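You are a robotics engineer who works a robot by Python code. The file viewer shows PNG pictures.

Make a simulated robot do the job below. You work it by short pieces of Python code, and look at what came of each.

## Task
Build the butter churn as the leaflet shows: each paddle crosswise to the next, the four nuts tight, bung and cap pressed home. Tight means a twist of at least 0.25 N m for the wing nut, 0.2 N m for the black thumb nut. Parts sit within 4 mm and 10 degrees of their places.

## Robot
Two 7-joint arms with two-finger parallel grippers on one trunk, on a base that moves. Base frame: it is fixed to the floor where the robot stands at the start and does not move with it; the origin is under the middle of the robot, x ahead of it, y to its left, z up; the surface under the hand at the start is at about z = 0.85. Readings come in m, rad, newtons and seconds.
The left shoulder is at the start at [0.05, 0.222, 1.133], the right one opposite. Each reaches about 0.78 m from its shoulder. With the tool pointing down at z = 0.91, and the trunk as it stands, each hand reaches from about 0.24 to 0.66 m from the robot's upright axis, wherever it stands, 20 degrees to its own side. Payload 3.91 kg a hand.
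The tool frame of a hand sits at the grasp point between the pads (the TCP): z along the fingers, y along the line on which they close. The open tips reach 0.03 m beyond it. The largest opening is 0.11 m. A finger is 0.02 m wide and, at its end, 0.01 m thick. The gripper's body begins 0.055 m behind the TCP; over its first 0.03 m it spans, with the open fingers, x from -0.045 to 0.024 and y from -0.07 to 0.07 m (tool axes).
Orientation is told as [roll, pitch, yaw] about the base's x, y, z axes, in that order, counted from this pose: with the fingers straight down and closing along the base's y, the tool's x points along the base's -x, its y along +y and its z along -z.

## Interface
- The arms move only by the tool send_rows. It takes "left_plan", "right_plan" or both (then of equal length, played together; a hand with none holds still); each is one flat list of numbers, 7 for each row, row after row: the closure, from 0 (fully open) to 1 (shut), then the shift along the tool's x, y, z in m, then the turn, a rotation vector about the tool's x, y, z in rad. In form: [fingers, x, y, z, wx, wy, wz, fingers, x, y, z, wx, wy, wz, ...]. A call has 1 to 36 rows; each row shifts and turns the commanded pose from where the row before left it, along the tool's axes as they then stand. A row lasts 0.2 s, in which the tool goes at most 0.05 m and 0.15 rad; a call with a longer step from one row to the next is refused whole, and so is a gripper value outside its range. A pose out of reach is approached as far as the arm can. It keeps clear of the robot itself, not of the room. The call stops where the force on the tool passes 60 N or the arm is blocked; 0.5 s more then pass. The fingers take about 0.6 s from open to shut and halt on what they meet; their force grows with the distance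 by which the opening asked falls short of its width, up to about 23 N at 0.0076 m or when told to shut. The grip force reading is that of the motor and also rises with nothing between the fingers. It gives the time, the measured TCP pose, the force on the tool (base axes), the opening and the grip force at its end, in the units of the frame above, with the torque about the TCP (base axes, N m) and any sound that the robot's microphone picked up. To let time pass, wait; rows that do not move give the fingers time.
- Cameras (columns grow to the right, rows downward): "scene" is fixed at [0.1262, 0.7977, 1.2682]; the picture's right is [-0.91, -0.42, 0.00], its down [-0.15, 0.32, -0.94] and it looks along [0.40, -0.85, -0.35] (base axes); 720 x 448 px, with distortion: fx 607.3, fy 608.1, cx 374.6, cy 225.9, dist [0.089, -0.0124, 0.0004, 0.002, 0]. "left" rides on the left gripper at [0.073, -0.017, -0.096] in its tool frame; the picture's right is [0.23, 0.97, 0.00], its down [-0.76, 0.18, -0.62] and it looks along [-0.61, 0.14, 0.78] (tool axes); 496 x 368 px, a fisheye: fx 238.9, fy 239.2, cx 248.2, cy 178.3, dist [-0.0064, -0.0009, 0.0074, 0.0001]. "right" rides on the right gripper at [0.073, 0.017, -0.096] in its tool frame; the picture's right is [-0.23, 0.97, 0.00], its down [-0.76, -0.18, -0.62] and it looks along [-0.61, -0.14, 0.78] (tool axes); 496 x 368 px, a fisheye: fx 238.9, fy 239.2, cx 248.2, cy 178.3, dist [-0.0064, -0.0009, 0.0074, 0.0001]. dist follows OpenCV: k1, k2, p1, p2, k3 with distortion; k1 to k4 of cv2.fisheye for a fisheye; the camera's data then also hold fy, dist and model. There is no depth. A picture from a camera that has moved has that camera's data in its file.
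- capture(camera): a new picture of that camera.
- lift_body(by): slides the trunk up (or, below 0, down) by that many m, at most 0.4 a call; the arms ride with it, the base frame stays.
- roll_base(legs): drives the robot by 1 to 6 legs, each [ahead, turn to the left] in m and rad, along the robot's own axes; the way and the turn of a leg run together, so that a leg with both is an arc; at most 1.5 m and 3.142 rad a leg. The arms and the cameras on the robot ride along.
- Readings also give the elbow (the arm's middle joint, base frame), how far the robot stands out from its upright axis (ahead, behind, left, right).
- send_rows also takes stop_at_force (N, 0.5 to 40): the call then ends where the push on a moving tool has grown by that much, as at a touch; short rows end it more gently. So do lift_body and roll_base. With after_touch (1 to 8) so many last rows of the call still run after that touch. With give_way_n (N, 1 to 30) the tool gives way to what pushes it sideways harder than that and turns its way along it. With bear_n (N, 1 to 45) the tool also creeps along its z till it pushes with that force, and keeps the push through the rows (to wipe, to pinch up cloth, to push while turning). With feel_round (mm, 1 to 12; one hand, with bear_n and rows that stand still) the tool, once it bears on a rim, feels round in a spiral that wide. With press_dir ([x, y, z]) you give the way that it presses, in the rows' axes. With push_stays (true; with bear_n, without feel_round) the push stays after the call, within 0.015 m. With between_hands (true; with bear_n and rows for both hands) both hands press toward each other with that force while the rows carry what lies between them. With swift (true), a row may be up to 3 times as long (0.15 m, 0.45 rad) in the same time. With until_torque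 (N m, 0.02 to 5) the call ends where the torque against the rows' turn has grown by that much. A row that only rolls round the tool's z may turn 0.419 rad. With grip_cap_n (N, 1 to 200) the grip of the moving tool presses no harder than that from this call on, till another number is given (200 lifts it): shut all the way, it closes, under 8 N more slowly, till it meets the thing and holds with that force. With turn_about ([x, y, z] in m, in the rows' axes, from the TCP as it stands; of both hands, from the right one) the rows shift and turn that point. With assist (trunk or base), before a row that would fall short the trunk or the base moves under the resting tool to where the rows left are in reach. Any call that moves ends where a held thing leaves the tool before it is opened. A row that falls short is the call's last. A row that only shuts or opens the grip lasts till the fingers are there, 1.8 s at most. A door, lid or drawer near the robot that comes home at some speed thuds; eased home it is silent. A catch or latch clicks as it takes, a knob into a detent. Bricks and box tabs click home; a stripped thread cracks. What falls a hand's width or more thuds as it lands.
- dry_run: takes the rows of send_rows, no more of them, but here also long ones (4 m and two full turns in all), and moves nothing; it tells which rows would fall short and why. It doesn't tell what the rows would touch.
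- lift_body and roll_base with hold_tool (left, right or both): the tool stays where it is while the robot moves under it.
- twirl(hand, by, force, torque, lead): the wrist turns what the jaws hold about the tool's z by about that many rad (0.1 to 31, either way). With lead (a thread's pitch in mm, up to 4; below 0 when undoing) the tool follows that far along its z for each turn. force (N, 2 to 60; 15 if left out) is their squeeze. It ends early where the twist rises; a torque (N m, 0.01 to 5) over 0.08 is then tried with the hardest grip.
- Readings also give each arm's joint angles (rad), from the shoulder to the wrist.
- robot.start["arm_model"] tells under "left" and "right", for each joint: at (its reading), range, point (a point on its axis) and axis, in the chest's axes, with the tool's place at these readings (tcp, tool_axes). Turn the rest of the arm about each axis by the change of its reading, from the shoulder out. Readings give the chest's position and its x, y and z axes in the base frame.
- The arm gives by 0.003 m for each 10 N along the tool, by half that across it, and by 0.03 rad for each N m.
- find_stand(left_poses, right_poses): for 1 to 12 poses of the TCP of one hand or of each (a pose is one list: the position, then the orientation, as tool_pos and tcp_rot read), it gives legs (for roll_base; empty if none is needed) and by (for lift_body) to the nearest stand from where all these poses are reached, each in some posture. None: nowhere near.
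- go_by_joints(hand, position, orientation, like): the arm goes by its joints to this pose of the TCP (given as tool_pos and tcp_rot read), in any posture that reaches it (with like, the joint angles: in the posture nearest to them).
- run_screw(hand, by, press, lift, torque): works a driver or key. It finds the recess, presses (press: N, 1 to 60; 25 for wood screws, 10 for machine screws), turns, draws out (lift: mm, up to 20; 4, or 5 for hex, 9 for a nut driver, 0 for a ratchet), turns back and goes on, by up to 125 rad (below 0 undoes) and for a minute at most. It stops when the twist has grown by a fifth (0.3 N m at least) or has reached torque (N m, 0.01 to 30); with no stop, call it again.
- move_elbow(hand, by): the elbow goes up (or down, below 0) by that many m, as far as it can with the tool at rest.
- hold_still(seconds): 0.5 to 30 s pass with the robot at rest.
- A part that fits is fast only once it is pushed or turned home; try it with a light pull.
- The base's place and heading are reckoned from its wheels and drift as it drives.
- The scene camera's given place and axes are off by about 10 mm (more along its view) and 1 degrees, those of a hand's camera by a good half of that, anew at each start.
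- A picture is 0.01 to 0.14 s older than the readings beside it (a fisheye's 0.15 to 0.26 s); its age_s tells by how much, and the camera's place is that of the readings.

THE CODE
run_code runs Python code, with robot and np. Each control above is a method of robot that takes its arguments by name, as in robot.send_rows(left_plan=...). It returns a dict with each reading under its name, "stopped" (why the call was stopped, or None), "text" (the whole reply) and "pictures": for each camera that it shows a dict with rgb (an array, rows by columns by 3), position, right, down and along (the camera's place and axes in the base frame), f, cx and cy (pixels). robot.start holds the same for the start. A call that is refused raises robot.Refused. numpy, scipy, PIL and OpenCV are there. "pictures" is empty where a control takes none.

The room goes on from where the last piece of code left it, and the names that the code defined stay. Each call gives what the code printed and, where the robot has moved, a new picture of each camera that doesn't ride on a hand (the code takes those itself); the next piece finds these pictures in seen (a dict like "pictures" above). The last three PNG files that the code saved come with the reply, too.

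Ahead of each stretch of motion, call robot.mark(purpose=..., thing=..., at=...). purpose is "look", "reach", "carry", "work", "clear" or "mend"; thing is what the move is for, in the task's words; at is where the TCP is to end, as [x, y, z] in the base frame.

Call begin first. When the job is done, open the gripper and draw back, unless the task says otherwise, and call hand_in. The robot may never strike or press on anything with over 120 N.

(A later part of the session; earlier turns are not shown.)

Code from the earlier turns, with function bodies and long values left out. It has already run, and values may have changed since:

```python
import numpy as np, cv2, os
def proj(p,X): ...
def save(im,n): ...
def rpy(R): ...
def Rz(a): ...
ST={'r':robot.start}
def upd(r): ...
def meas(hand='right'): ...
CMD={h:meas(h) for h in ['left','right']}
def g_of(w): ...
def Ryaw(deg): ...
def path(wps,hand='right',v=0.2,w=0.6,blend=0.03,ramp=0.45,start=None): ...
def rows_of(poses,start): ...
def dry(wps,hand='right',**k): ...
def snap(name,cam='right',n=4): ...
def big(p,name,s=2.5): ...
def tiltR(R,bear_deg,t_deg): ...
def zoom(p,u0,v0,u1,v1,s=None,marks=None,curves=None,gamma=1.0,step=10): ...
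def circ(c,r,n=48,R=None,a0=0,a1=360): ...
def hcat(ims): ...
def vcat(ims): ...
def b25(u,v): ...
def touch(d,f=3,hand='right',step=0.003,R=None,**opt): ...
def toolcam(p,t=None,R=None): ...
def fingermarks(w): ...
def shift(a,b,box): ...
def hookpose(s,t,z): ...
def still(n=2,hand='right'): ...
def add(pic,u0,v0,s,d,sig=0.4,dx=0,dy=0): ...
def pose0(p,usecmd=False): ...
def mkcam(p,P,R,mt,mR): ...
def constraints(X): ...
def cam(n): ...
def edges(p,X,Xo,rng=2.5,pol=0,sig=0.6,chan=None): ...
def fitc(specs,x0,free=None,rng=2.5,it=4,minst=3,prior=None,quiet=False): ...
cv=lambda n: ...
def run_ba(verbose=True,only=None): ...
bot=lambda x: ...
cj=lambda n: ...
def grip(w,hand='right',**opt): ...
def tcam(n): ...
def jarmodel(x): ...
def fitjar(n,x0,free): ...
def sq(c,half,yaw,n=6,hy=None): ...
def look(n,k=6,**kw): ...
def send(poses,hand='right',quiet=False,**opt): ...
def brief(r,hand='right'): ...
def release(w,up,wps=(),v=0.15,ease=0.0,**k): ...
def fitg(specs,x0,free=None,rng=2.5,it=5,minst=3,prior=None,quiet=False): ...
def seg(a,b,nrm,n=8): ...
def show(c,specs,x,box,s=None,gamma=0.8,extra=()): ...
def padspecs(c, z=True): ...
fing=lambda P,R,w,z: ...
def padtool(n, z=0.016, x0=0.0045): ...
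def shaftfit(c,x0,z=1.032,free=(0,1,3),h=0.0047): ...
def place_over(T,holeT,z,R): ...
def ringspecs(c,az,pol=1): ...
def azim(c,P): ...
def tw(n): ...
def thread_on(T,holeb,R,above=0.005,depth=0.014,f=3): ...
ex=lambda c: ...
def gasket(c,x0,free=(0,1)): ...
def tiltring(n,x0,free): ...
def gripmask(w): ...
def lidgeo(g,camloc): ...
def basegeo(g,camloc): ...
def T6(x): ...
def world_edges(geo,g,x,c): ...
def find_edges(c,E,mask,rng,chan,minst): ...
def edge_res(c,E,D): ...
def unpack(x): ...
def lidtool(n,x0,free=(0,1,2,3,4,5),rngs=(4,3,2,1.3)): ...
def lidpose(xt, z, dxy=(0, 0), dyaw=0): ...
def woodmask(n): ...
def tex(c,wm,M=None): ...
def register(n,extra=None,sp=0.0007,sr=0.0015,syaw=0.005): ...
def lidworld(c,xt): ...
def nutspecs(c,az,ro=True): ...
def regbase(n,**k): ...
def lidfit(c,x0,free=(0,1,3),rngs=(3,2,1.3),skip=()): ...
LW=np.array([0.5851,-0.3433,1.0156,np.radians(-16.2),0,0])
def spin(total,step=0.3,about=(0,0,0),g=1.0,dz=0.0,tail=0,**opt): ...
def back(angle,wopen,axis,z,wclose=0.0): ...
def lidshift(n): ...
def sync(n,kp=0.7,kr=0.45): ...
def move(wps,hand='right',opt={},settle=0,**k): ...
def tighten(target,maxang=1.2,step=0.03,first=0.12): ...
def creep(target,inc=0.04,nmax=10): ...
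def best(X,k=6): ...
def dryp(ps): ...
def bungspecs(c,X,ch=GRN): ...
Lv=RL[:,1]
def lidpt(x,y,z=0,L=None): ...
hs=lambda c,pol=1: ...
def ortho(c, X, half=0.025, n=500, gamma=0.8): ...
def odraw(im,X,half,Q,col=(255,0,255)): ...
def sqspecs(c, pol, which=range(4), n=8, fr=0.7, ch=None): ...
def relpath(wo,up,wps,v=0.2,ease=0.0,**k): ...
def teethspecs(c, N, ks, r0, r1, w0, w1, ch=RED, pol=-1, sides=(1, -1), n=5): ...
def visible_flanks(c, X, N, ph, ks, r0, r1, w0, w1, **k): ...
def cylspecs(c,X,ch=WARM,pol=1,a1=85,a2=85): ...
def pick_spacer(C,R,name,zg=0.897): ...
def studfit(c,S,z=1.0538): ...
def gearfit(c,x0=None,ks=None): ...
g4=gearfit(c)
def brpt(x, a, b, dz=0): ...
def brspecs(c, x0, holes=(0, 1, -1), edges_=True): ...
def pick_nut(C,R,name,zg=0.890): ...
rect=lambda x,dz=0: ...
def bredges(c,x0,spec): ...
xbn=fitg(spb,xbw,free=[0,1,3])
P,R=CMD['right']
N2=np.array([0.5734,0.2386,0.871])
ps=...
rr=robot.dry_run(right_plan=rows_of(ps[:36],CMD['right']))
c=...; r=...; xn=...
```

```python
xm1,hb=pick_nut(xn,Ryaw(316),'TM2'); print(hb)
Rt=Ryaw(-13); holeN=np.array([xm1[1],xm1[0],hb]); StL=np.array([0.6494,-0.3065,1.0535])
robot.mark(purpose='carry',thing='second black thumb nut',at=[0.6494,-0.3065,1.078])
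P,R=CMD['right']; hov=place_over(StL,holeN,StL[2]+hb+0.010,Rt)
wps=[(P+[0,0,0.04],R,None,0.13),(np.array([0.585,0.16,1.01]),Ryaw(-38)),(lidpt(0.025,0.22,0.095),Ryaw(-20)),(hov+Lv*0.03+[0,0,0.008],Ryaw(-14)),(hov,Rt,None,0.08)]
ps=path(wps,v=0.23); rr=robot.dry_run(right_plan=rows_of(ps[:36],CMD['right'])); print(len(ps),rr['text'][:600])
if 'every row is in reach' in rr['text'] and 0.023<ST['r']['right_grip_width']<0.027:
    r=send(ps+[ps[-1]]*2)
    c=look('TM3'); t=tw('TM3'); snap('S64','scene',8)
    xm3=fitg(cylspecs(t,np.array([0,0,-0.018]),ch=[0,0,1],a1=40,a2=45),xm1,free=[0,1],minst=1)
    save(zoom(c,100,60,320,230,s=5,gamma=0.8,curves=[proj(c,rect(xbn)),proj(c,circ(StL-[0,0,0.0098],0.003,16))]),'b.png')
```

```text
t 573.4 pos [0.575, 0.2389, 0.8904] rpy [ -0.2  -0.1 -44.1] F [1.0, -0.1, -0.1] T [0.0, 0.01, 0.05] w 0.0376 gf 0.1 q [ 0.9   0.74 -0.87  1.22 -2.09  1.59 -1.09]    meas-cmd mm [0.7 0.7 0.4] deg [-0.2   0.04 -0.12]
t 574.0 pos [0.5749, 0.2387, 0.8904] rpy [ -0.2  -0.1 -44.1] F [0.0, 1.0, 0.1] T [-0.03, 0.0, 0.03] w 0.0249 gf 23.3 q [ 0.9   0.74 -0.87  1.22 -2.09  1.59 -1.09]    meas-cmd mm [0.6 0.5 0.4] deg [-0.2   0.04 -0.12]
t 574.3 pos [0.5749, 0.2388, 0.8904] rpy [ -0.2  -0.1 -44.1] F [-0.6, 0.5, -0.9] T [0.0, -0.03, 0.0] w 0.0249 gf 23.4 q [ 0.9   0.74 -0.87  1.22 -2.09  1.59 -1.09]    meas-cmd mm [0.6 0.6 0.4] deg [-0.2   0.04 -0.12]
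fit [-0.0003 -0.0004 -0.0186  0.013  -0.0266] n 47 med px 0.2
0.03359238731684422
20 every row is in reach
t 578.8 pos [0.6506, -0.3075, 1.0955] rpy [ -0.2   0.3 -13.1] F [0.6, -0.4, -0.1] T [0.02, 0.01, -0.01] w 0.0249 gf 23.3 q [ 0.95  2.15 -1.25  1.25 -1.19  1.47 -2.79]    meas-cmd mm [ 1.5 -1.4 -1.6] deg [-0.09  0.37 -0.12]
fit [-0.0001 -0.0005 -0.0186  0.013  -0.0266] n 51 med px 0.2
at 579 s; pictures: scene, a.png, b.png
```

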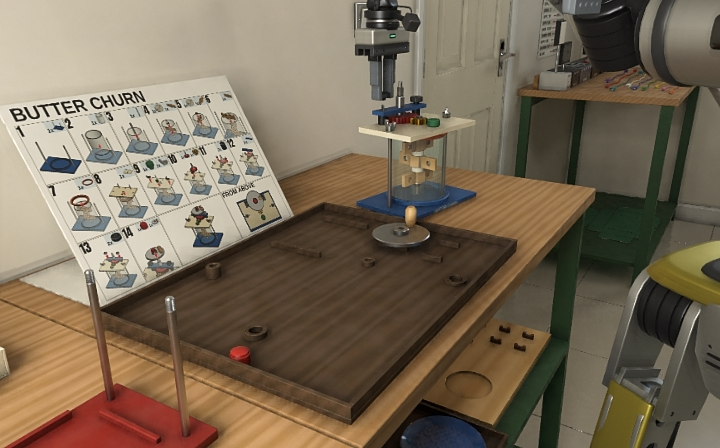

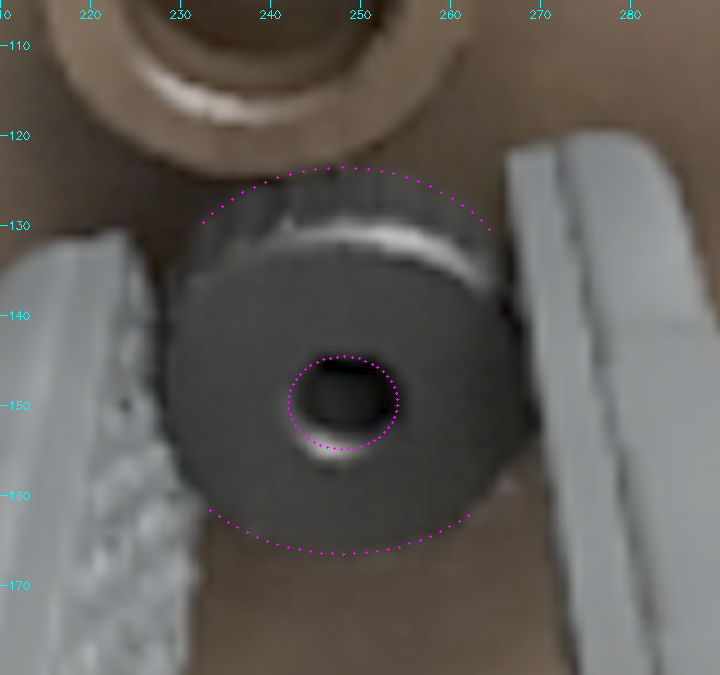

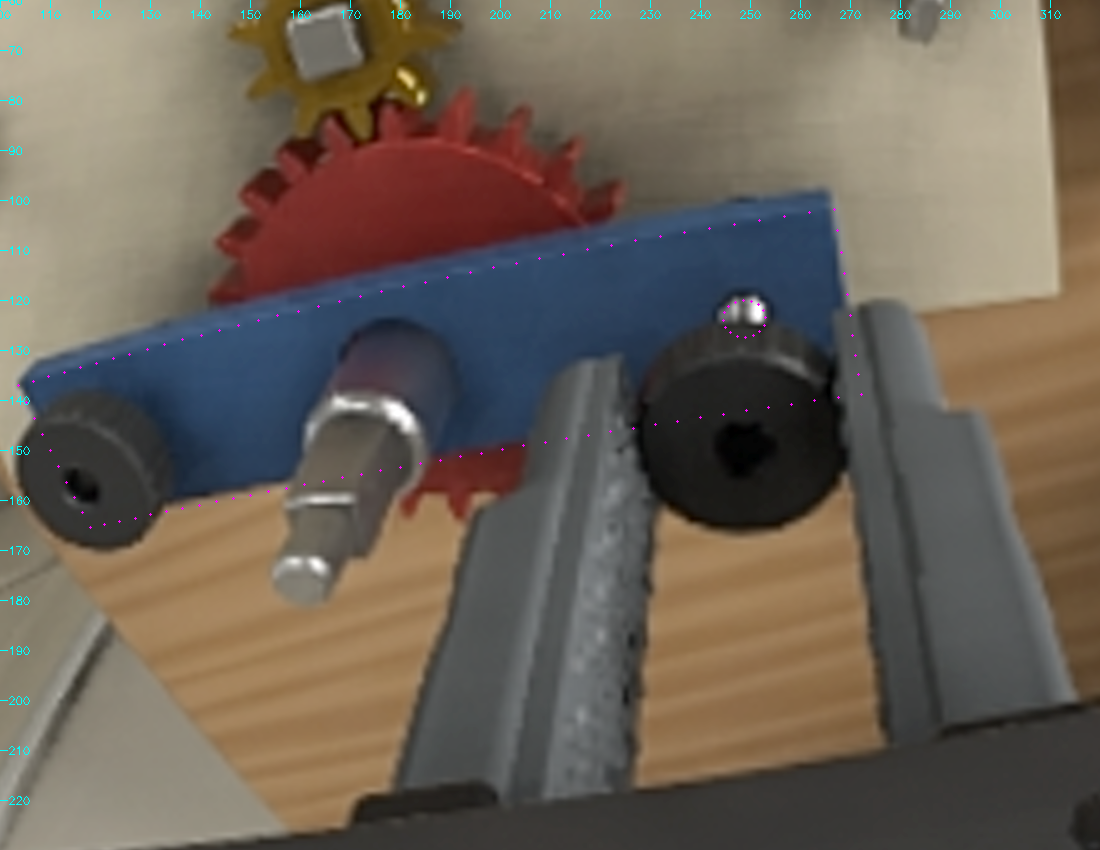

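```python
spb=bredges(c,xbn,[('long',-1,-0.064,0.062),('long',1,-0.04,-0.012),('end',1,-0.013,0.0)])
xb5=fitg(spb,xbn,free=[0,1,3]); print(np.degrees(xb5[3]*100))
az=azim(c,StL); s2=[(c,lambda x,dr:circ(x[:3],x[3]+dr,16,None,az-85,az+85),-1,[1,1,1])]; xh=fitg(s2,[StL[0],StL[1],1.0439,0.003],free=[0,1],rng=2,minst=2)
gb=gearfit(c,g4,ks=[8,9,10,11,13,14,15,16])
P,R=CMD['right']; print('stud foot',xh[:2],'by bridge',brpt(xb5,0,0.053),'by gear',gb[:2]+0.053*Lv[:2],'nut axis',P+R@[xm3[1],xm3[0],hb])
save(show(c,s2,xh,(235,110,262,135),s=26,extra=[circ(brpt(xb5,0,0.053),0.0038,30)]),'a.png')
```

```text
fit [ 0.6338 -0.3572  1.0439 -0.0029  0.053   0.0095  0.0038  0.0149  0.068   0.008 ] n 36 med px 0.2
-16.63407118573302
fit [ 0.649  -0.3062  1.0439  0.003 ] n 16 med px 0.12
fit [ 0.6346 -0.3569  1.0262 -0.0002 -0.0041] n 33 med px 0.1
stud foot [ 0.649  -0.3062] by bridge [ 0.649  -0.3064  1.0439] by gear [ 0.6494 -0.3061] nut axis [ 0.6498 -0.307   1.0628]
at 579 s; pictures: a.png
```

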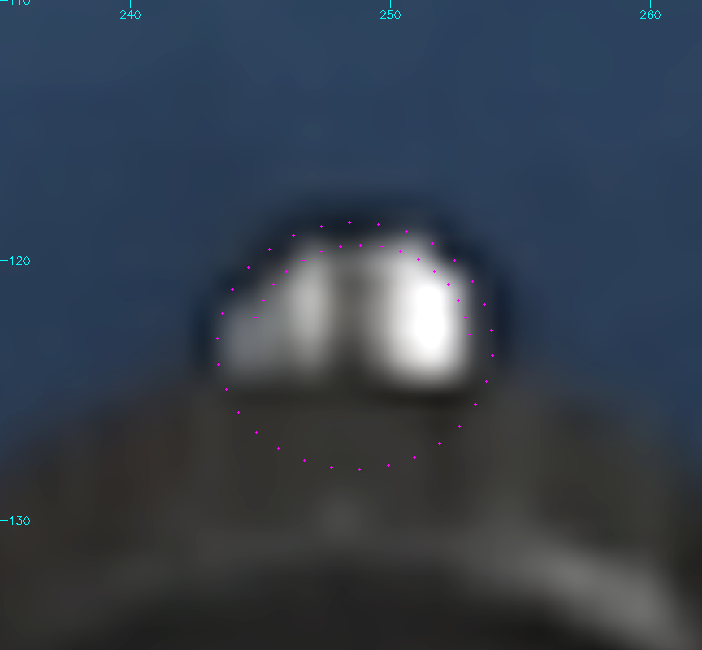

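```python
P,R=CMD['right']; d=np.array([-0.0003,0.0005,0])
send([(P+d+[0,0,-0.003],R,1.0),(P+d+[0,0,-0.006],R,1.0)])
r=touch([0,0,-0.014],f=4,step=0.002)
print('nut bottom z',meas()[0][2]-hb)
c=look('TM4'); t=tw('TM4'); snap('S65','scene',8)
xm4=fitg(cylspecs(t,np.array([0,0,-0.018]),ch=[0,0,1],a1=40,a2=45),xm3,free=[0,1],minst=1)
P,R=CMD['right']; print('nut axis',P+R@[xm4[1],xm4[0],hb])
save(hcat([zoom(c,200,95,300,185,s=6,gamma=0.7),zoom(cam('S65'),355,80,415,130,s=10.8,gamma=0.9)]),'a.png')
```

```text
t 579.5 pos [0.6488, -0.3078, 1.0908] rpy [  0.3  -0.1 -13. ] F [-0.1, -0.3, -0.5] T [-0.01, -0.02, 0.02] w 0.0249 gf 22.6 q [ 0.96  2.15 -1.28  1.27 -1.19  1.45 -2.79]    meas-cmd mm [-0.5 -1.5  0.4] deg [ 0.31 -0.45  0.07]
t 581.6 pos [0.6497, -0.3067, 1.0802] rpy [  0.3  -0.1 -13. ] F [0.0, 0.1, 0.9] T [-0.05, -0.03, -0.03] w 0.0249 gf 23.2 q [ 0.97  2.14 -1.31  1.28 -1.19  1.42 -2.79]
   >> stopped in row 7 (right hand): touch    meas-cmd mm [ 0.2 -0.2  0. ] deg [ 0.31 -0.45  0.07]
nut bottom z 1.0466076126831558
fit [-0.0001 -0.0004 -0.0186  0.013  -0.0266] n 45 med px 0.19
nut axis [ 0.6496 -0.3066  1.0467]
at 582 s; pictures: scene, a.png
```

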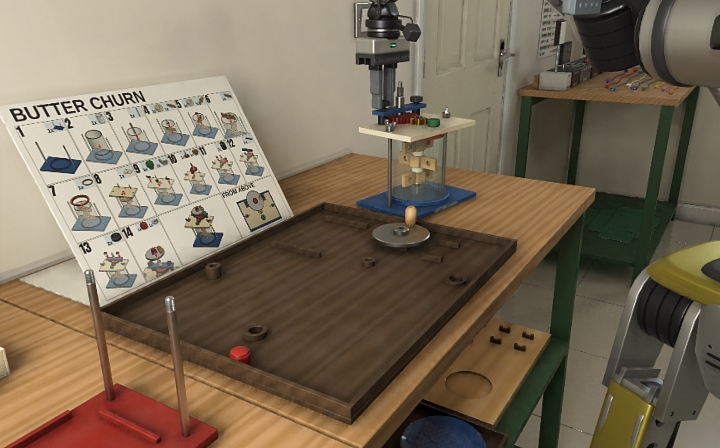

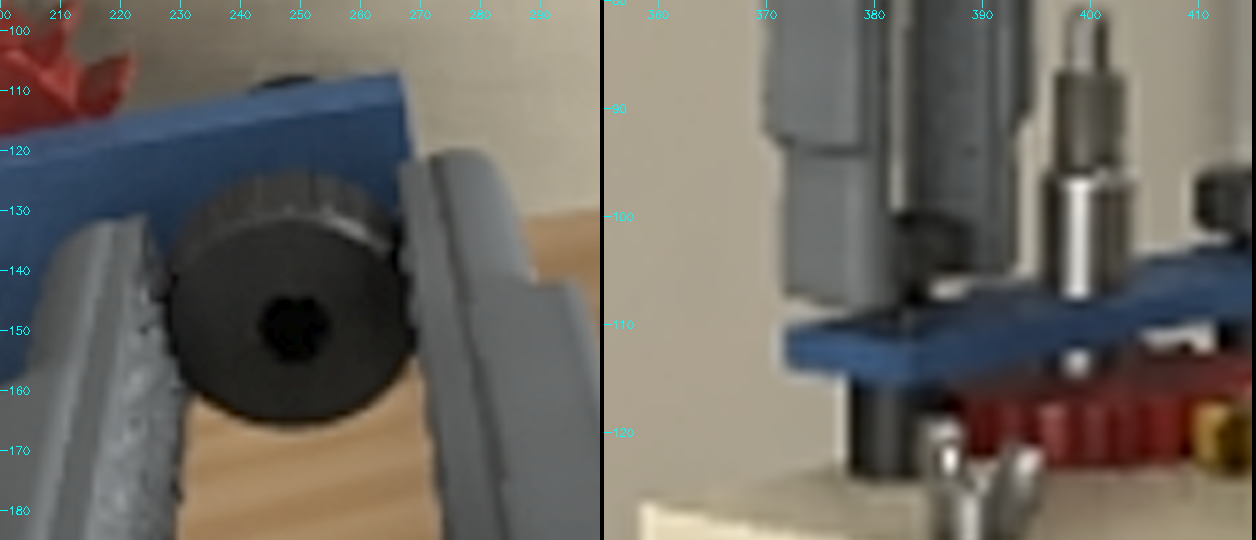

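```python
robot.mark(purpose='work',thing='second black thumb nut',at=[0.6495,-0.3066,1.077])
axL=np.array([0.6495,-0.3066]); tot=0
P,R=CMD['right']; send([(P+[0,0,-0.0008],R,1.0)],grip_cap_n=12)
r=spin(6.3,0.3,about=(-0.0004,-0.0001,0),dz=0.0011,until_torque=0.08)
if not r['stopped']:
    back(6.3,0.034,axL,1.0785)
    r=spin(6.3,0.3,dz=0.0011,until_torque=0.08)
c=look('TM5'); snap('S66','scene',8)
save(hcat([zoom(c,200,95,300,185,s=6,gamma=0.7),zoom(cam('S66'),355,80,415,130,s=10.8,gamma=0.9)]),'a.png')
```

```text
t 582.0 pos [0.6497, -0.3067, 1.0802] rpy [  0.3  -0.2 -13.1] F [1.1, 0.0, 2.6] T [0.02, 0.01, -0.01] w 0.0254 gf 12.6 q [ 0.97  2.14 -1.31  1.28 -1.19  1.42 -2.79]    meas-cmd mm [ 0.5 -0.2  0.7] deg [ 0.09 -0.22 -0.05]
t 586.8 pos [0.6493, -0.307, 1.0791] rpy [  0.2  -0.1 -14.1] F [-0.1, 0.8, 2.4] T [-0.02, -0.04, 0.02] w 0.0254 gf 12.1 q [-0.21  2.32 -1.41  1.28  0.11  1.02  2.85]
    turned 5.63 dz mm -1.1 meas-cmd [ 0.  -0.5  0.7]
t 592.2 pos [0.6494, -0.3058, 1.0772] rpy [  0.   -0.1 -12.9] F [0.6, 0.4, 0.8] T [-0.04, 0.0, -0.01] w 0.0255 gf 10.5 q [ 0.97  2.14 -1.32  1.28 -1.19  1.41 -2.79]
t 597.2 pos [0.6503, -0.3073, 1.0751] rpy [  0.1   0.1 -14. ] F [0.4, 1.2, 3.6] T [-0.04, 0.06, -0.03] w 0.0254 gf 10.9 q [-0.2   2.31 -1.41  1.28  0.09  1.02  2.86]
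    turned 5.65 dz mm -2.1 meas-cmd [ 0.8 -0.7 -2.3]
at 597 s; pictures: scene, a.png
```

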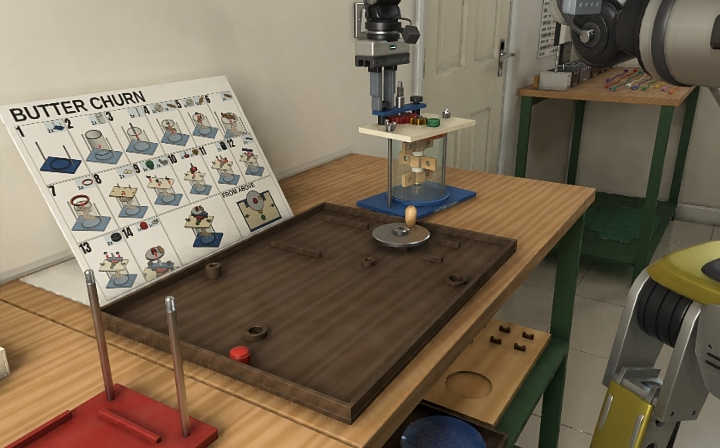

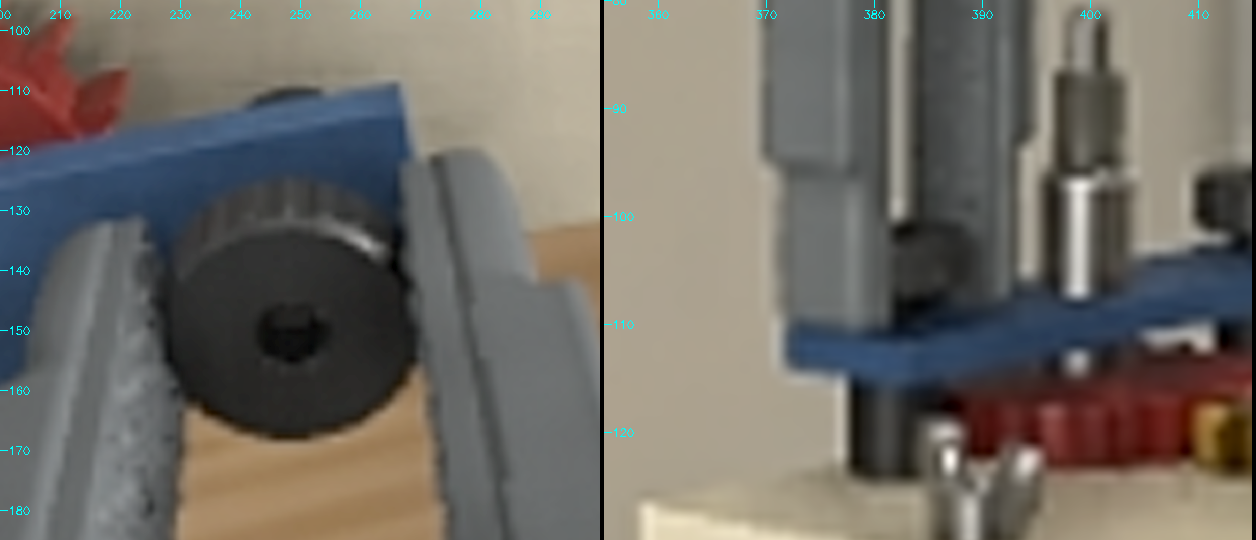

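```python
print(CMD['right'][0])
for k in range(2):
    back(6.3,0.034,axL,1.0785+0.0003*k)
    r=spin(6.3,0.3 if k==0 else 0.26,dz=0.0008,until_torque=0.08)
    c=look('TM%d'%(6+k))
    if r['stopped']: break
snap('S67','scene',8)
save(hcat([zoom(c,200,95,300,185,s=6,gamma=0.7),zoom(cam('S67'),355,80,415,130,s=10.8,gamma=0.9)]),'a.png')
```

```text
[ 0.6499 -0.3064  1.0763]
t 602.7 pos [0.6493, -0.3067, 1.0772] rpy [  0.2   0.2 -12.8] F [0.6, 0.6, -0.6] T [0.04, 0.01, -0.03] w 0.0254 gf 11.2 q [ 0.97  2.14 -1.32  1.27 -1.18  1.42 -2.8 ]
t 607.5 pos [0.6488, -0.3072, 1.0769] rpy [  0.1   0.1 -14.2] F [2.6, 1.5, -0.2] T [0.02, -0.08, 0.05] w 0.0254 gf 11.2 q [-0.21  2.32 -1.41  1.28  0.11  1.02  2.84]
    turned 5.64 dz mm -0.3 meas-cmd [-0.7 -0.6 -0.8]
t 613.0 pos [0.6492, -0.3073, 1.0799] rpy [  0.3  -0.1 -12.9] F [0.0, -0.1, -0.8] T [0.0, -0.02, -0.02] w 0.0254 gf 10.7 q [ 0.96  2.14 -1.31  1.28 -1.18  1.42 -2.79]
t 619.0 pos [0.6494, -0.3058, 1.0778] rpy [  0.2  -0.1 -13.3] F [-0.8, 0.0, 0.4] T [0.02, 0.02, -0.06] w 0.0254 gf 10.6 q [-0.2   2.32 -1.41  1.28  0.1   1.02  2.84]
   >> stopped in row 26 (right hand): the torque grew by the amount asked; the commanded pose is now the measured one
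    turned 5.63 dz mm -2.1 meas-cmd [-0.1  0.8  0. ]
at 619 s; pictures: scene, a.png
```

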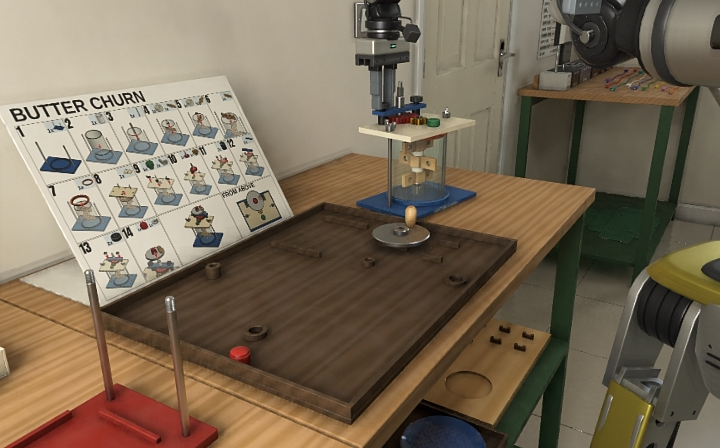

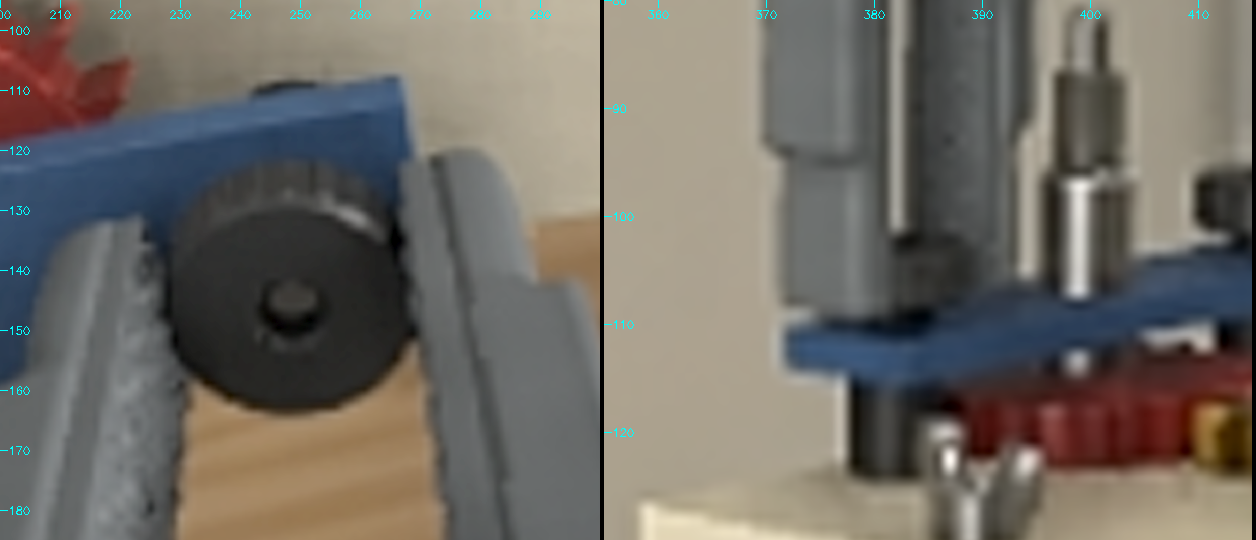

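```python
P,R=CMD['right']; send([(P,R,1.0)]*2,grip_cap_n=200)
r=spin(0.36,0.05,tail=1)
if r['right_wrist_torque'][2]<0.32 and not r['stopped']: r=creep(0.32,0.06,6)
c=look('TM8'); save(zoom(c,200,95,300,185,s=6,gamma=0.7),'a.png')
```

```text
t 619.4 pos [0.6494, -0.3058, 1.0778] rpy [  0.2  -0.1 -13.3] F [-0.3, 0.8, 0.4] T [0.0, 0.02, 0.0] w 0.0249 gf 22.5 q [-0.2   2.32 -1.41  1.28  0.1   1.02  2.84]    meas-cmd mm [ 0.1  0.5 -0.5] deg [ 0.04 -0.11  0.  ]
t 621.5 pos [0.6493, -0.306, 1.0778] rpy [  0.3  -0.1 -33.7] F [-0.7, 0.0, 0.2] T [0.0, -0.04, 0.13] w 0.0249 gf 21.7 q [-0.49  2.34 -1.48  1.28  0.49  1.08  2.96]
    turned 0.12 dz mm 0.0 meas-cmd [-0.   0.3 -0.5]
t 622.5 pos [0.6494, -0.306, 1.0779] rpy [  0.2   0.1 -37.2] F [-1.5, 0.4, -0.5] T [0.02, 0.02, 0.08] w 0.0247 gf 21.2 q [-0.59  2.35 -1.5   1.28  0.61  1.12  2.96]
    turned -0.0 dz mm 0.1 meas-cmd [ 0.1  0.3 -0.4]
t 623.4 pos [0.6496, -0.3062, 1.0779] rpy [  0.1   0.  -40.5] F [-0.4, -1.1, 0.3] T [0.05, 0.01, 0.18] w 0.0245 gf 21.4 q [-0.66  2.35 -1.52  1.28  0.7   1.15  2.97]
    turned 0.01 dz mm 0.0 meas-cmd [ 0.3  0.1 -0.4]
t 624.4 pos [0.6495, -0.3062, 1.0779] rpy [  0.3   0.1 -43.8] F [1.4, -1.3, 0.6] T [-0.03, -0.03, 0.18] w 0.0245 gf 20.8 q [-0.7   2.35 -1.53  1.28  0.75  1.17  3.  ]
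    turned 0.03 dz mm 0.0 meas-cmd [ 0.2  0.1 -0.4]
t 625.4 pos [0.6494, -0.3061, 1.0779] rpy [  0.2  -0.2 -47.4] F [1.0, -3.2, 0.8] T [0.04, -0.06, 0.2] w 0.0245 gf 21.3 q [-0.82  2.36 -1.56  1.28  0.88  1.23  3.  ]
    turned 0.0 dz mm 0.0 meas-cmd [ 0.1  0.2 -0.4]
t 626.4 pos [0.6493, -0.306, 1.0779] rpy [  0.3  -0.1 -50.5] F [-2.1, 0.2, -0.5] T [0.05, -0.12, 0.2] w 0.0245 gf 21.0 q [-0.95  2.36 -1.6   1.28  1.03  1.31  3.  ]
    turned -0.01 dz mm 0.0 meas-cmd [-0.   0.3 -0.4]
t 627.5 pos [0.6494, -0.3061, 1.0779] rpy [  0.1   0.1 -53.9] F [-0.8, 0.2, -0.3] T [-0.04, 0.02, 0.24] w 0.0245 gf 20.8 q [-1.13  2.35 -1.65  1.28  1.21  1.43  3.  ]
    turned 0.01 dz mm 0.0 meas-cmd [ 0.1  0.2 -0.4]
at 628 s; pictures: scene, a.png
```

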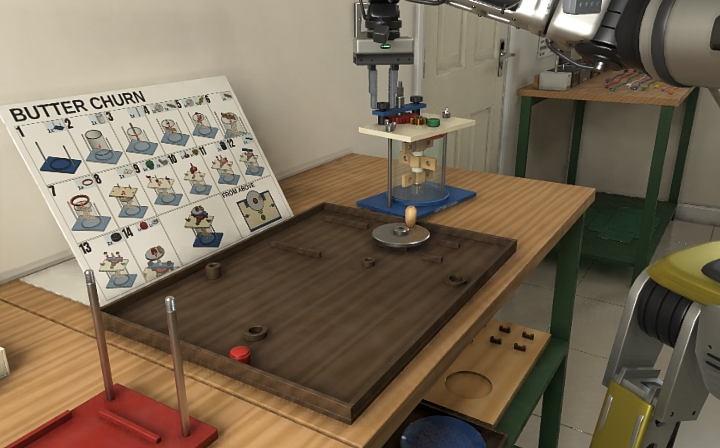

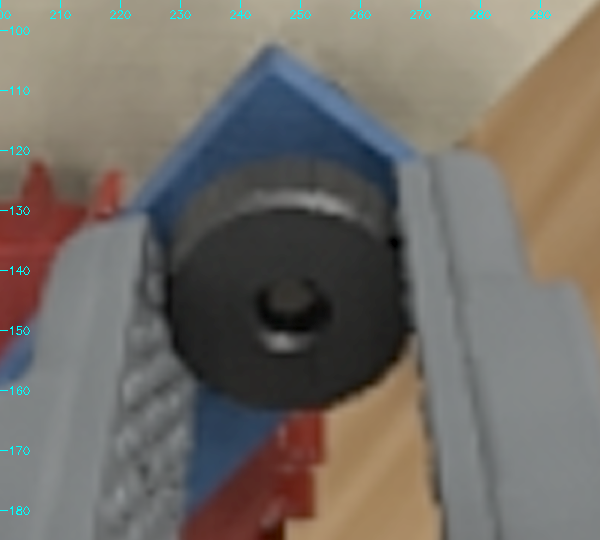

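```python
back(4.6,0.034,axL,1.0778)
print(ST['r']['right_elbow'])
r=spin(0.15,0.04,tail=1)
if r['right_wrist_torque'][2]<0.32 and not r['stopped']: r=creep(0.32,0.05,6)
c=look('TM9'); save(zoom(c,200,95,300,185,s=6,gamma=0.7),'a.png')
```

```text
t 631.7 pos [0.6502, -0.3057, 1.0778] rpy [   0.     0.1 -151. ] F [0.2, 0.5, -0.2] T [0.04, 0.03, -0.13] w 0.025 gf 22.8 q [-0.06  2.3  -1.38  1.28 -0.1   1.02 -0.92]
[0.4167, -0.2016, 1.4006]
t 632.8 pos [0.6505, -0.3056, 1.0778] rpy [  -0.1    0.1 -159.3] F [-0.3, -0.4, 0.2] T [0.0, -0.03, 0.18] w 0.025 gf 22.9 q [-0.09  2.3  -1.38  1.28 -0.06  1.02 -0.8 ]
    turned 0.12 dz mm 0.0 meas-cmd [1. 1. 0.]
t 634.4 pos [0.6505, -0.3057, 1.0778] rpy [   0.     0.  -162.5] F [0.7, -0.5, -1.4] T [0.05, -0.01, 0.1] w 0.025 gf 22.9 q [-0.1   2.3  -1.39  1.28 -0.04  1.02 -0.76]
    turned 0.04 dz mm 0.0 meas-cmd [1.  0.9 0. ]
t 635.3 pos [0.6504, -0.3058, 1.0779] rpy [  -0.1    0.1 -165.1] F [1.4, 1.5, 0.3] T [-0.03, -0.02, 0.16] w 0.0249 gf 23.1 q [-0.11  2.3  -1.39  1.28 -0.03  1.02 -0.72]
    turned 0.04 dz mm 0.1 meas-cmd [0.9 0.8 0.1]
t 636.3 pos [0.65, -0.3059, 1.0779] rpy [  -0.2    0.1 -167.8] F [-0.7, 0.5, -0.6] T [-0.01, 0.01, 0.14] w 0.0246 gf 23.1 q [-0.12  2.31 -1.39  1.28 -0.01  1.02 -0.68]
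    turned 0.04 dz mm 0.0 meas-cmd [0.5 0.7 0.1]
t 637.2 pos [0.6503, -0.3059, 1.078] rpy [  -0.1    0.  -170.9] F [-0.5, 0.9, -0.4] T [-0.01, 0.01, 0.19] w 0.0247 gf 22.8 q [-0.13  2.3  -1.4   1.28  0.    1.02 -0.64]
    turned 0.04 dz mm 0.1 meas-cmd [0.8 0.7 0.2]
t 638.1 pos [0.6501, -0.3059, 1.078] rpy [  -0.3    0.  -173.5] F [-0.1, 1.1, -0.1] T [0.01, 0.01, 0.23] w 0.0247 gf 22.6 q [-0.14  2.31 -1.4   1.28  0.01  1.02 -0.6 ]
    turned 0.04 dz mm 0.0 meas-cmd [0.6 0.7 0.2]
t 639.1 pos [0.6504, -0.3059, 1.078] rpy [  -0.3   -0.1 -176.1] F [-0.9, 0.2, -0.6] T [0.05, -0.03, 0.33] w 0.0247 gf 23.4 q [-0.15  2.31 -1.4   1.27  0.03  1.02 -0.56]
    turned 0.04 dz mm 0.0 meas-cmd [0.9 0.7 0.2]
at 639 s; pictures: scene, a.png
```

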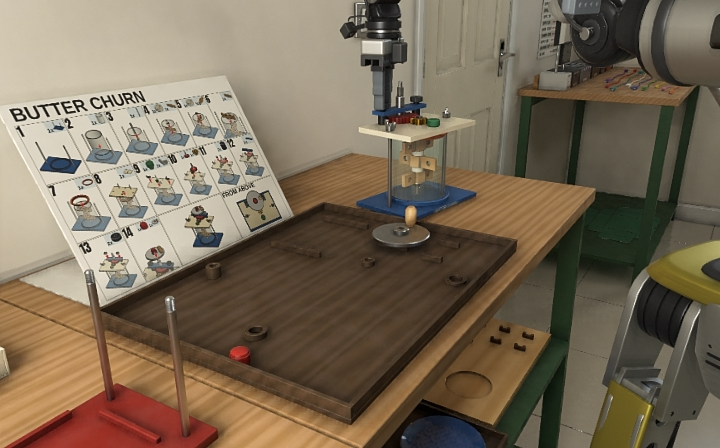

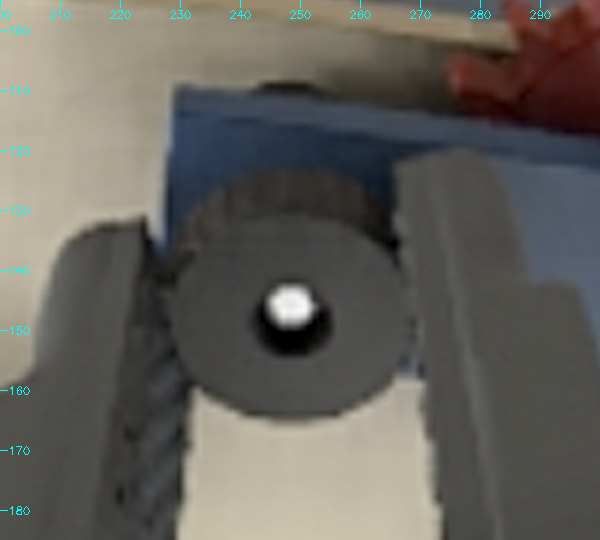

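```python
r=creep(0.9,0.03,2)
```

```text
t 640.1 pos [0.6503, -0.3059, 1.0781] rpy [   0.     0.1 -178.1] F [-1.1, -0.1, 1.4] T [-0.02, -0.02, 0.17] w 0.0247 gf 22.7 q [-0.16  2.31 -1.4   1.28  0.04  1.02 -0.53]
    turned 0.03 dz mm 0.1 meas-cmd [0.8 0.5 0.2]
t 640.9 pos [0.6504, -0.3059, 1.0781] rpy [  -0.2   -0.1 -179.5] F [-0.9, -0.1, 0.0] T [-0.01, 0.01, 0.33] w 0.0247 gf 23.2 q [-0.16  2.31 -1.4   1.28  0.04  1.02 -0.51]
    turned 0.02 dz mm 0.0 meas-cmd [0.9 0.5 0.2]
at 641 s; pictures: scene
```

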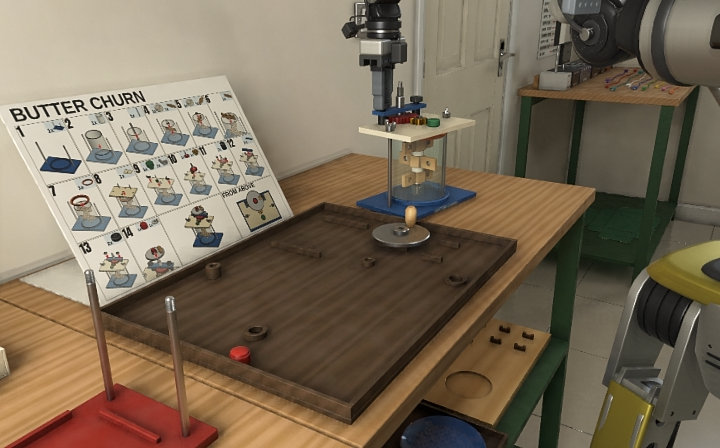

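```python
Ck=np.array([0.5168,-0.1055,0.884])
robot.mark(purpose='reach',thing='crank wheel',at=[0.5168,-0.1055,0.908])
ps=relpath(0.036,0.035,[(np.array([0.61,-0.21,1.105]),Ryaw(-150),0.046),(np.array([0.53,-0.115,1.02]),Ryaw(-108),0.048),(Ck+[0,0,0.08],Ryaw(-96)),(Ck+[0,0,0.058],Ryaw(-94.2),0.048,0.1)],v=0.2,w=0.7)
rr=robot.dry_run(right_plan=rows_of(ps[:36],CMD['right'])); print(len(ps),rr['text'][:600])
for p,R_,_ in ps[:10]: print(np.round(Rz(LW[3]).T@(p-LW[:3])-[0,0,0.03],3),round(np.degrees(rpy(R_)[2]),1))
if 'every row is in reach' in rr['text']:
    r=send(ps+[ps[-1]]*2)
    c=look('CK1')
    save(hcat([odraw(ortho(c,Ck,half=0.02,n=600),Ck,0.02,sq(Ck,0.0054,-4.2)),zoom(cam('S67'),370,200,435,255,s=10,gamma=0.7,step=5,curves=[proj(cam('S67'),[[Ck[0],Ck[1],z] for z in np.arange(0.856,0.89,0.005)])])]),'a.png')
    save(zoom(c,0,0,496,368,s=2,gamma=0.8,step=40),'b.png')
```

```text
18 every row is in reach
[0.052 0.053 0.032] -179.7
[0.052 0.053 0.032] -179.7
[0.052 0.053 0.033] -179.7
[0.051 0.054 0.044] -179.6
[0.047 0.059 0.061] -177.6
[0.033 0.077 0.065] -171.1
[0.015 0.099 0.063] -163.1
[-0.002  0.121  0.06 ] -155.1
[-0.022  0.14   0.051] -146.6
[-0.041  0.154  0.036] -138.6
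t 645.9 pos [0.519, -0.1055, 0.9424] rpy [  0.2  -0.1 -94.8] F [0.7, 0.1, -0.4] T [0.0, -0.01, 0.02] w 0.048 gf 0.0 q [-0.12  2.26 -0.94  2.13 -1.13  0.4  -0.57]    meas-cmd mm [2.2 0.  0.4] deg [-0.13 -0.16 -0.57]
at 646 s; pictures: scene, a.png, b.png
```

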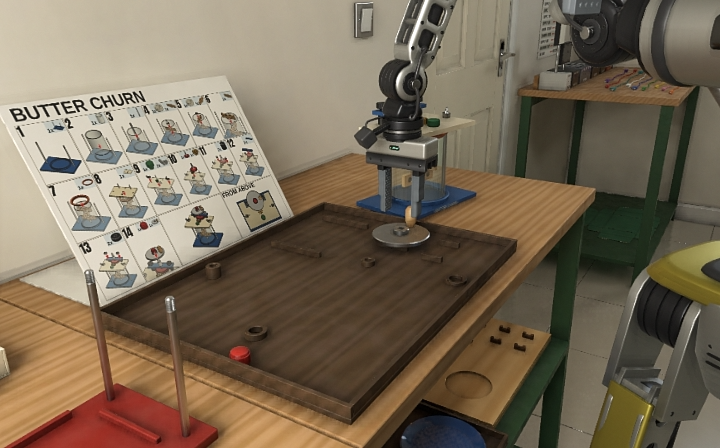

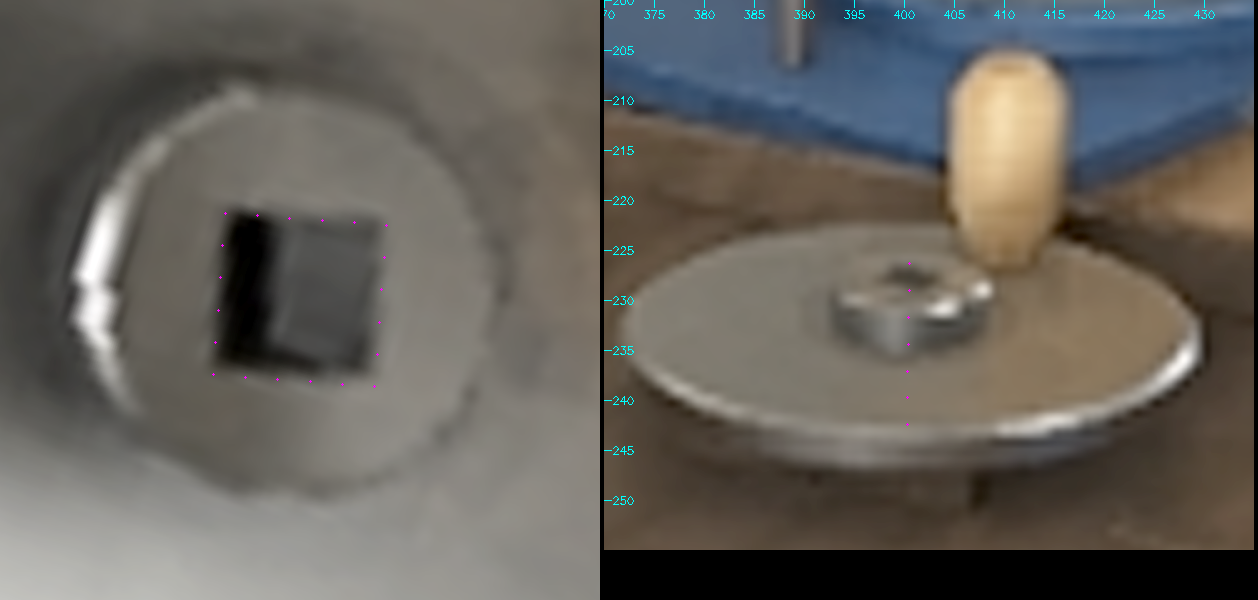

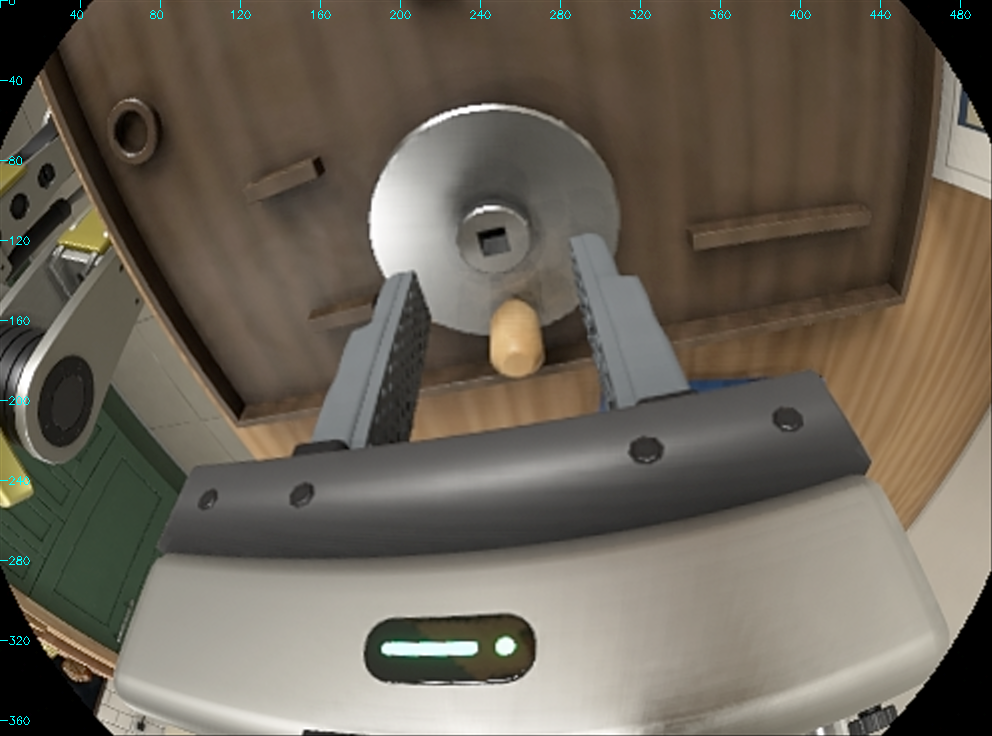

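```python
sp=sqspecs(c,1)
xk=fitg(sp+sqspecs(cam('BR1'),1)+sqspecs(cam('Y1'),1)+sqspecs(cam('U3'),1),[0.5171,-0.1054,0.884,0.0053,np.radians(-4.2)/100]); print(np.degrees(xk[4]*100))
xk1=fitg(sp,xk,free=[0,1,4]); print(np.degrees(xk1[4]*100))
def discspecs(cc,far=(100,260),near=(-70,70)):
    az=azim(cc,Ck); o=[]
    if far: o.append((cc,lambda x,dr:circ([x[0],x[1],x[2]],x[3]+dr,40,None,az+far[0],az+far[1]),-1,[0,0,1]))
    if near: o.append((cc,lambda x,dr:circ([x[0],x[1],x[4]],x[3]+dr,40,None,az+near[0],az+near[1]),-1,[0,0,1]))
    return o
spd=discspecs(c,(70,125),None)+discspecs(c,(255,290),None)+discspecs(cam('S67'))+discspecs(cam('Y1'),(100,230))+discspecs(cam('U3'),(100,170))+discspecs(cam('WL9'),(100,260))
xd=fitg(spd,[xk[0],xk[1],0.877,0.050,0.871],rng=2)
cs=cam('S67')
save(hcat([show(c,discspecs(c,(70,290)),xd,(175,40,320,185),s=4.3),show(cs,discspecs(cs),xd,(368,200,433,255),s=10,extra=[circ(xk[:3],0.013),circ([xk[0],xk[1],xd[2]+0.001],0.014,24,None,30,200)])]),'a.png')
```

```text
fit [ 0.5174 -0.1053  0.8846  0.0053 -0.0006] n 128 med px 0.29
-3.5391795779328876
fit [ 0.5172 -0.1052  0.8846  0.0053 -0.0007] n 32 med px 0.1
-3.872318199062987
fit [ 0.5175 -0.1048  0.8751  0.0492  0.8729] n 354 med px 0.2
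at 646 s; pictures: a.png
```

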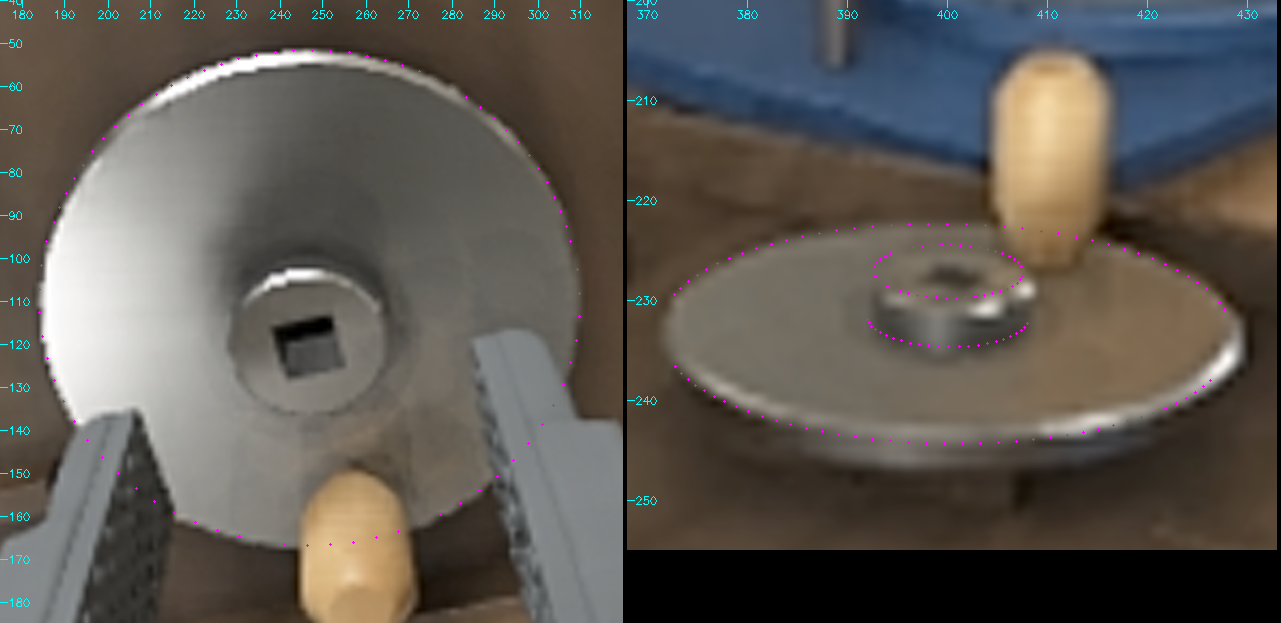

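```python
Rk=Ryaw(-94.0); Pk=np.array([0.5173,-0.1052,0])
move([(Pk+[0,0,0.925],Rk,0.042),(Pk+[0,0,0.912],Rk,0.038)],v=0.08,ramp=0.3)
r=touch([0,0,-0.009],f=2,step=0.002)
P,R=CMD['right']; send([(P+[0,0,0.0007],R,g_of(0.03)),(P+[0,0,0.0007],R,1.0),(P+[0,0,0.0007],R,1.0)])
c=look('CK2'); t=tw('CK2'); zt=0.8846-CMD['right'][0][2]; print(zt)
sp=sqspecs(t,1); xkt=fitg(sp,[0,0,zt,0.0053,0],free=[0,1,4]); print('yaw',np.degrees(xkt[4]*100))
X=np.array([0,0,zt]); save(hcat([odraw(ortho(t,X,n=600,gamma=0.6),X,0.025,np.vstack([s[1](xkt,0) for s in sp])),zoom(t,160,40,340,230,s=3.2,gamma=0.6)]),'a.png')
```

```text
t 647.0 pos [0.5186, -0.104, 0.9123] rpy [ -0.1   0.  -94. ] F [-0.6, 0.0, 0.8] T [-0.02, 0.0, -0.02] w 0.0378 gf 0.0 q [-0.25  2.2  -0.89  2.09 -1.22  0.33 -0.49]    meas-cmd mm [1.3 1.2 0.3] deg [0.   0.06 0.03]
t 648.5 pos [0.5184, -0.1052, 0.9054] rpy [  0.   0. -94.] F [-0.1, -0.1, 0.4] T [-0.01, -0.03, 0.02] w 0.0378 gf 0.0 q [-0.28  2.18 -0.88  2.08 -1.24  0.31 -0.48]
   >> stopped in row 5 (right hand): touch    meas-cmd mm [0.6 0.  0. ] deg [0.   0.   0.03]
t 649.5 pos [0.5182, -0.1054, 0.9059] rpy [ -0.1   0.  -94. ] F [-0.4, -0.6, -0.7] T [0.01, -0.01, 0.0] w 0.0272 gf 23.1 q [-0.27  2.19 -0.88  2.09 -1.23  0.32 -0.48]    meas-cmd mm [ 0.4 -0.2 -0.2] deg [0.   0.06 0.03]
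-0.021512591461760433
fit [ 0.     -0.0004 -0.0215  0.0053 -0.0002] n 32 med px 0.1
yaw -1.130446884120852
at 650 s; pictures: scene, a.png
```

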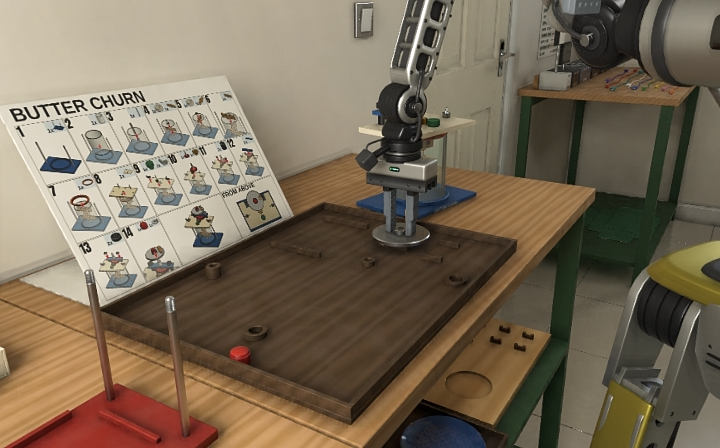

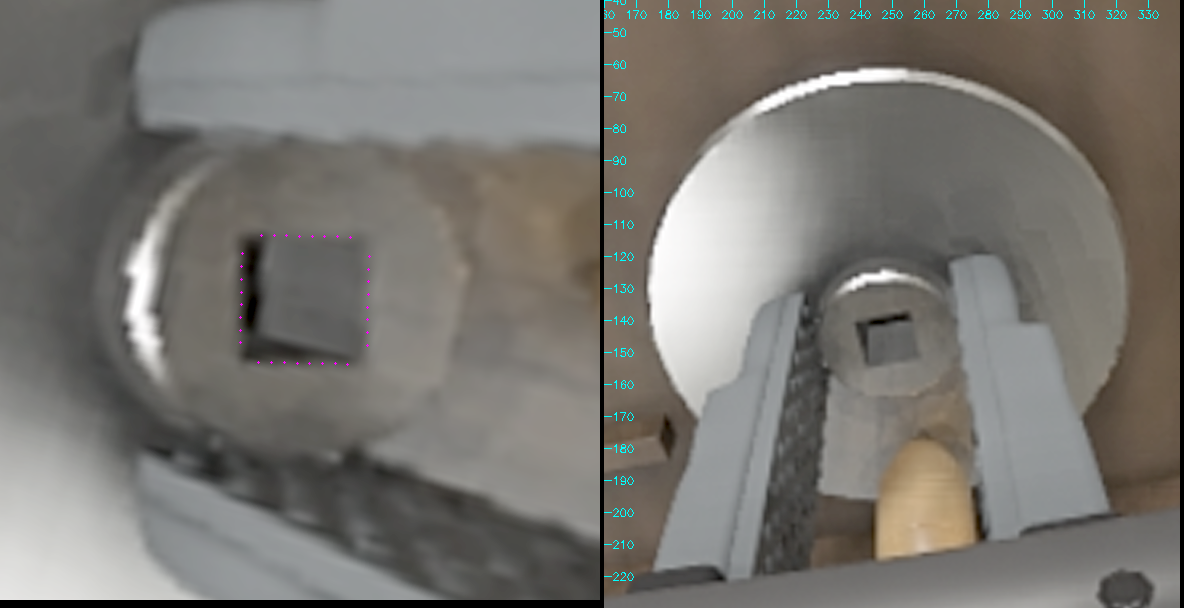

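```python
holeK=np.array([xkt[1],xkt[0],0.0365]); Rkp=Ryaw(-23.9-np.degrees(xkt[4]*100)-90)
Ga=np.array([0.6342,-0.3572,1.0924])
robot.mark(purpose='carry',thing='crank wheel',at=[0.6342,-0.3572,1.099])
P,R=CMD['right']; hov=place_over(Ga,holeK,1.0924+0.0365+0.006,Rkp)
wps=[(P+[0,0,0.045],R,None,0.1),(np.array([0.535,-0.12,1.06]),Ryaw(-98)),(np.array([0.585,-0.205,1.145]),Ryaw(-104)),(hov+[0,0,0.014],Rkp),(hov,Rkp,None,0.05)]
ps=path(wps,v=0.17); rr=robot.dry_run(right_plan=rows_of(ps[:36],CMD['right'])); print(len(ps),rr['text'][:600])
for p,R_,_ in ps[3:]: print(np.round(Rz(LW[3]).T@(p-LW[:3])-[0,0,0.0365],3),round(np.degrees(rpy(R_)[2]),1))
```

```text
19 every row is in reach
[-0.129  0.209 -0.097] -94.3
[-0.125  0.207 -0.067] -95.2
[-0.118  0.204 -0.034] -96.5
[-0.11   0.199 -0.002] -97.7
[-0.096  0.187  0.024] -99.2
[-0.078  0.17   0.047] -100.7
[-0.06   0.153  0.068] -102.2
[-0.041  0.133  0.086] -103.8
[-0.022  0.108  0.093] -105.6
[-0.003  0.08   0.094] -107.5
[0.016 0.052 0.095] -109.3
[0.035 0.025 0.096] -111.2
[0.047 0.006 0.094] -112.4
[0.051 0.001 0.087] -112.8
[0.051 0.001 0.083] -112.8
[0.051 0.001 0.083] -112.8
at 650 s; pictures: scene
```

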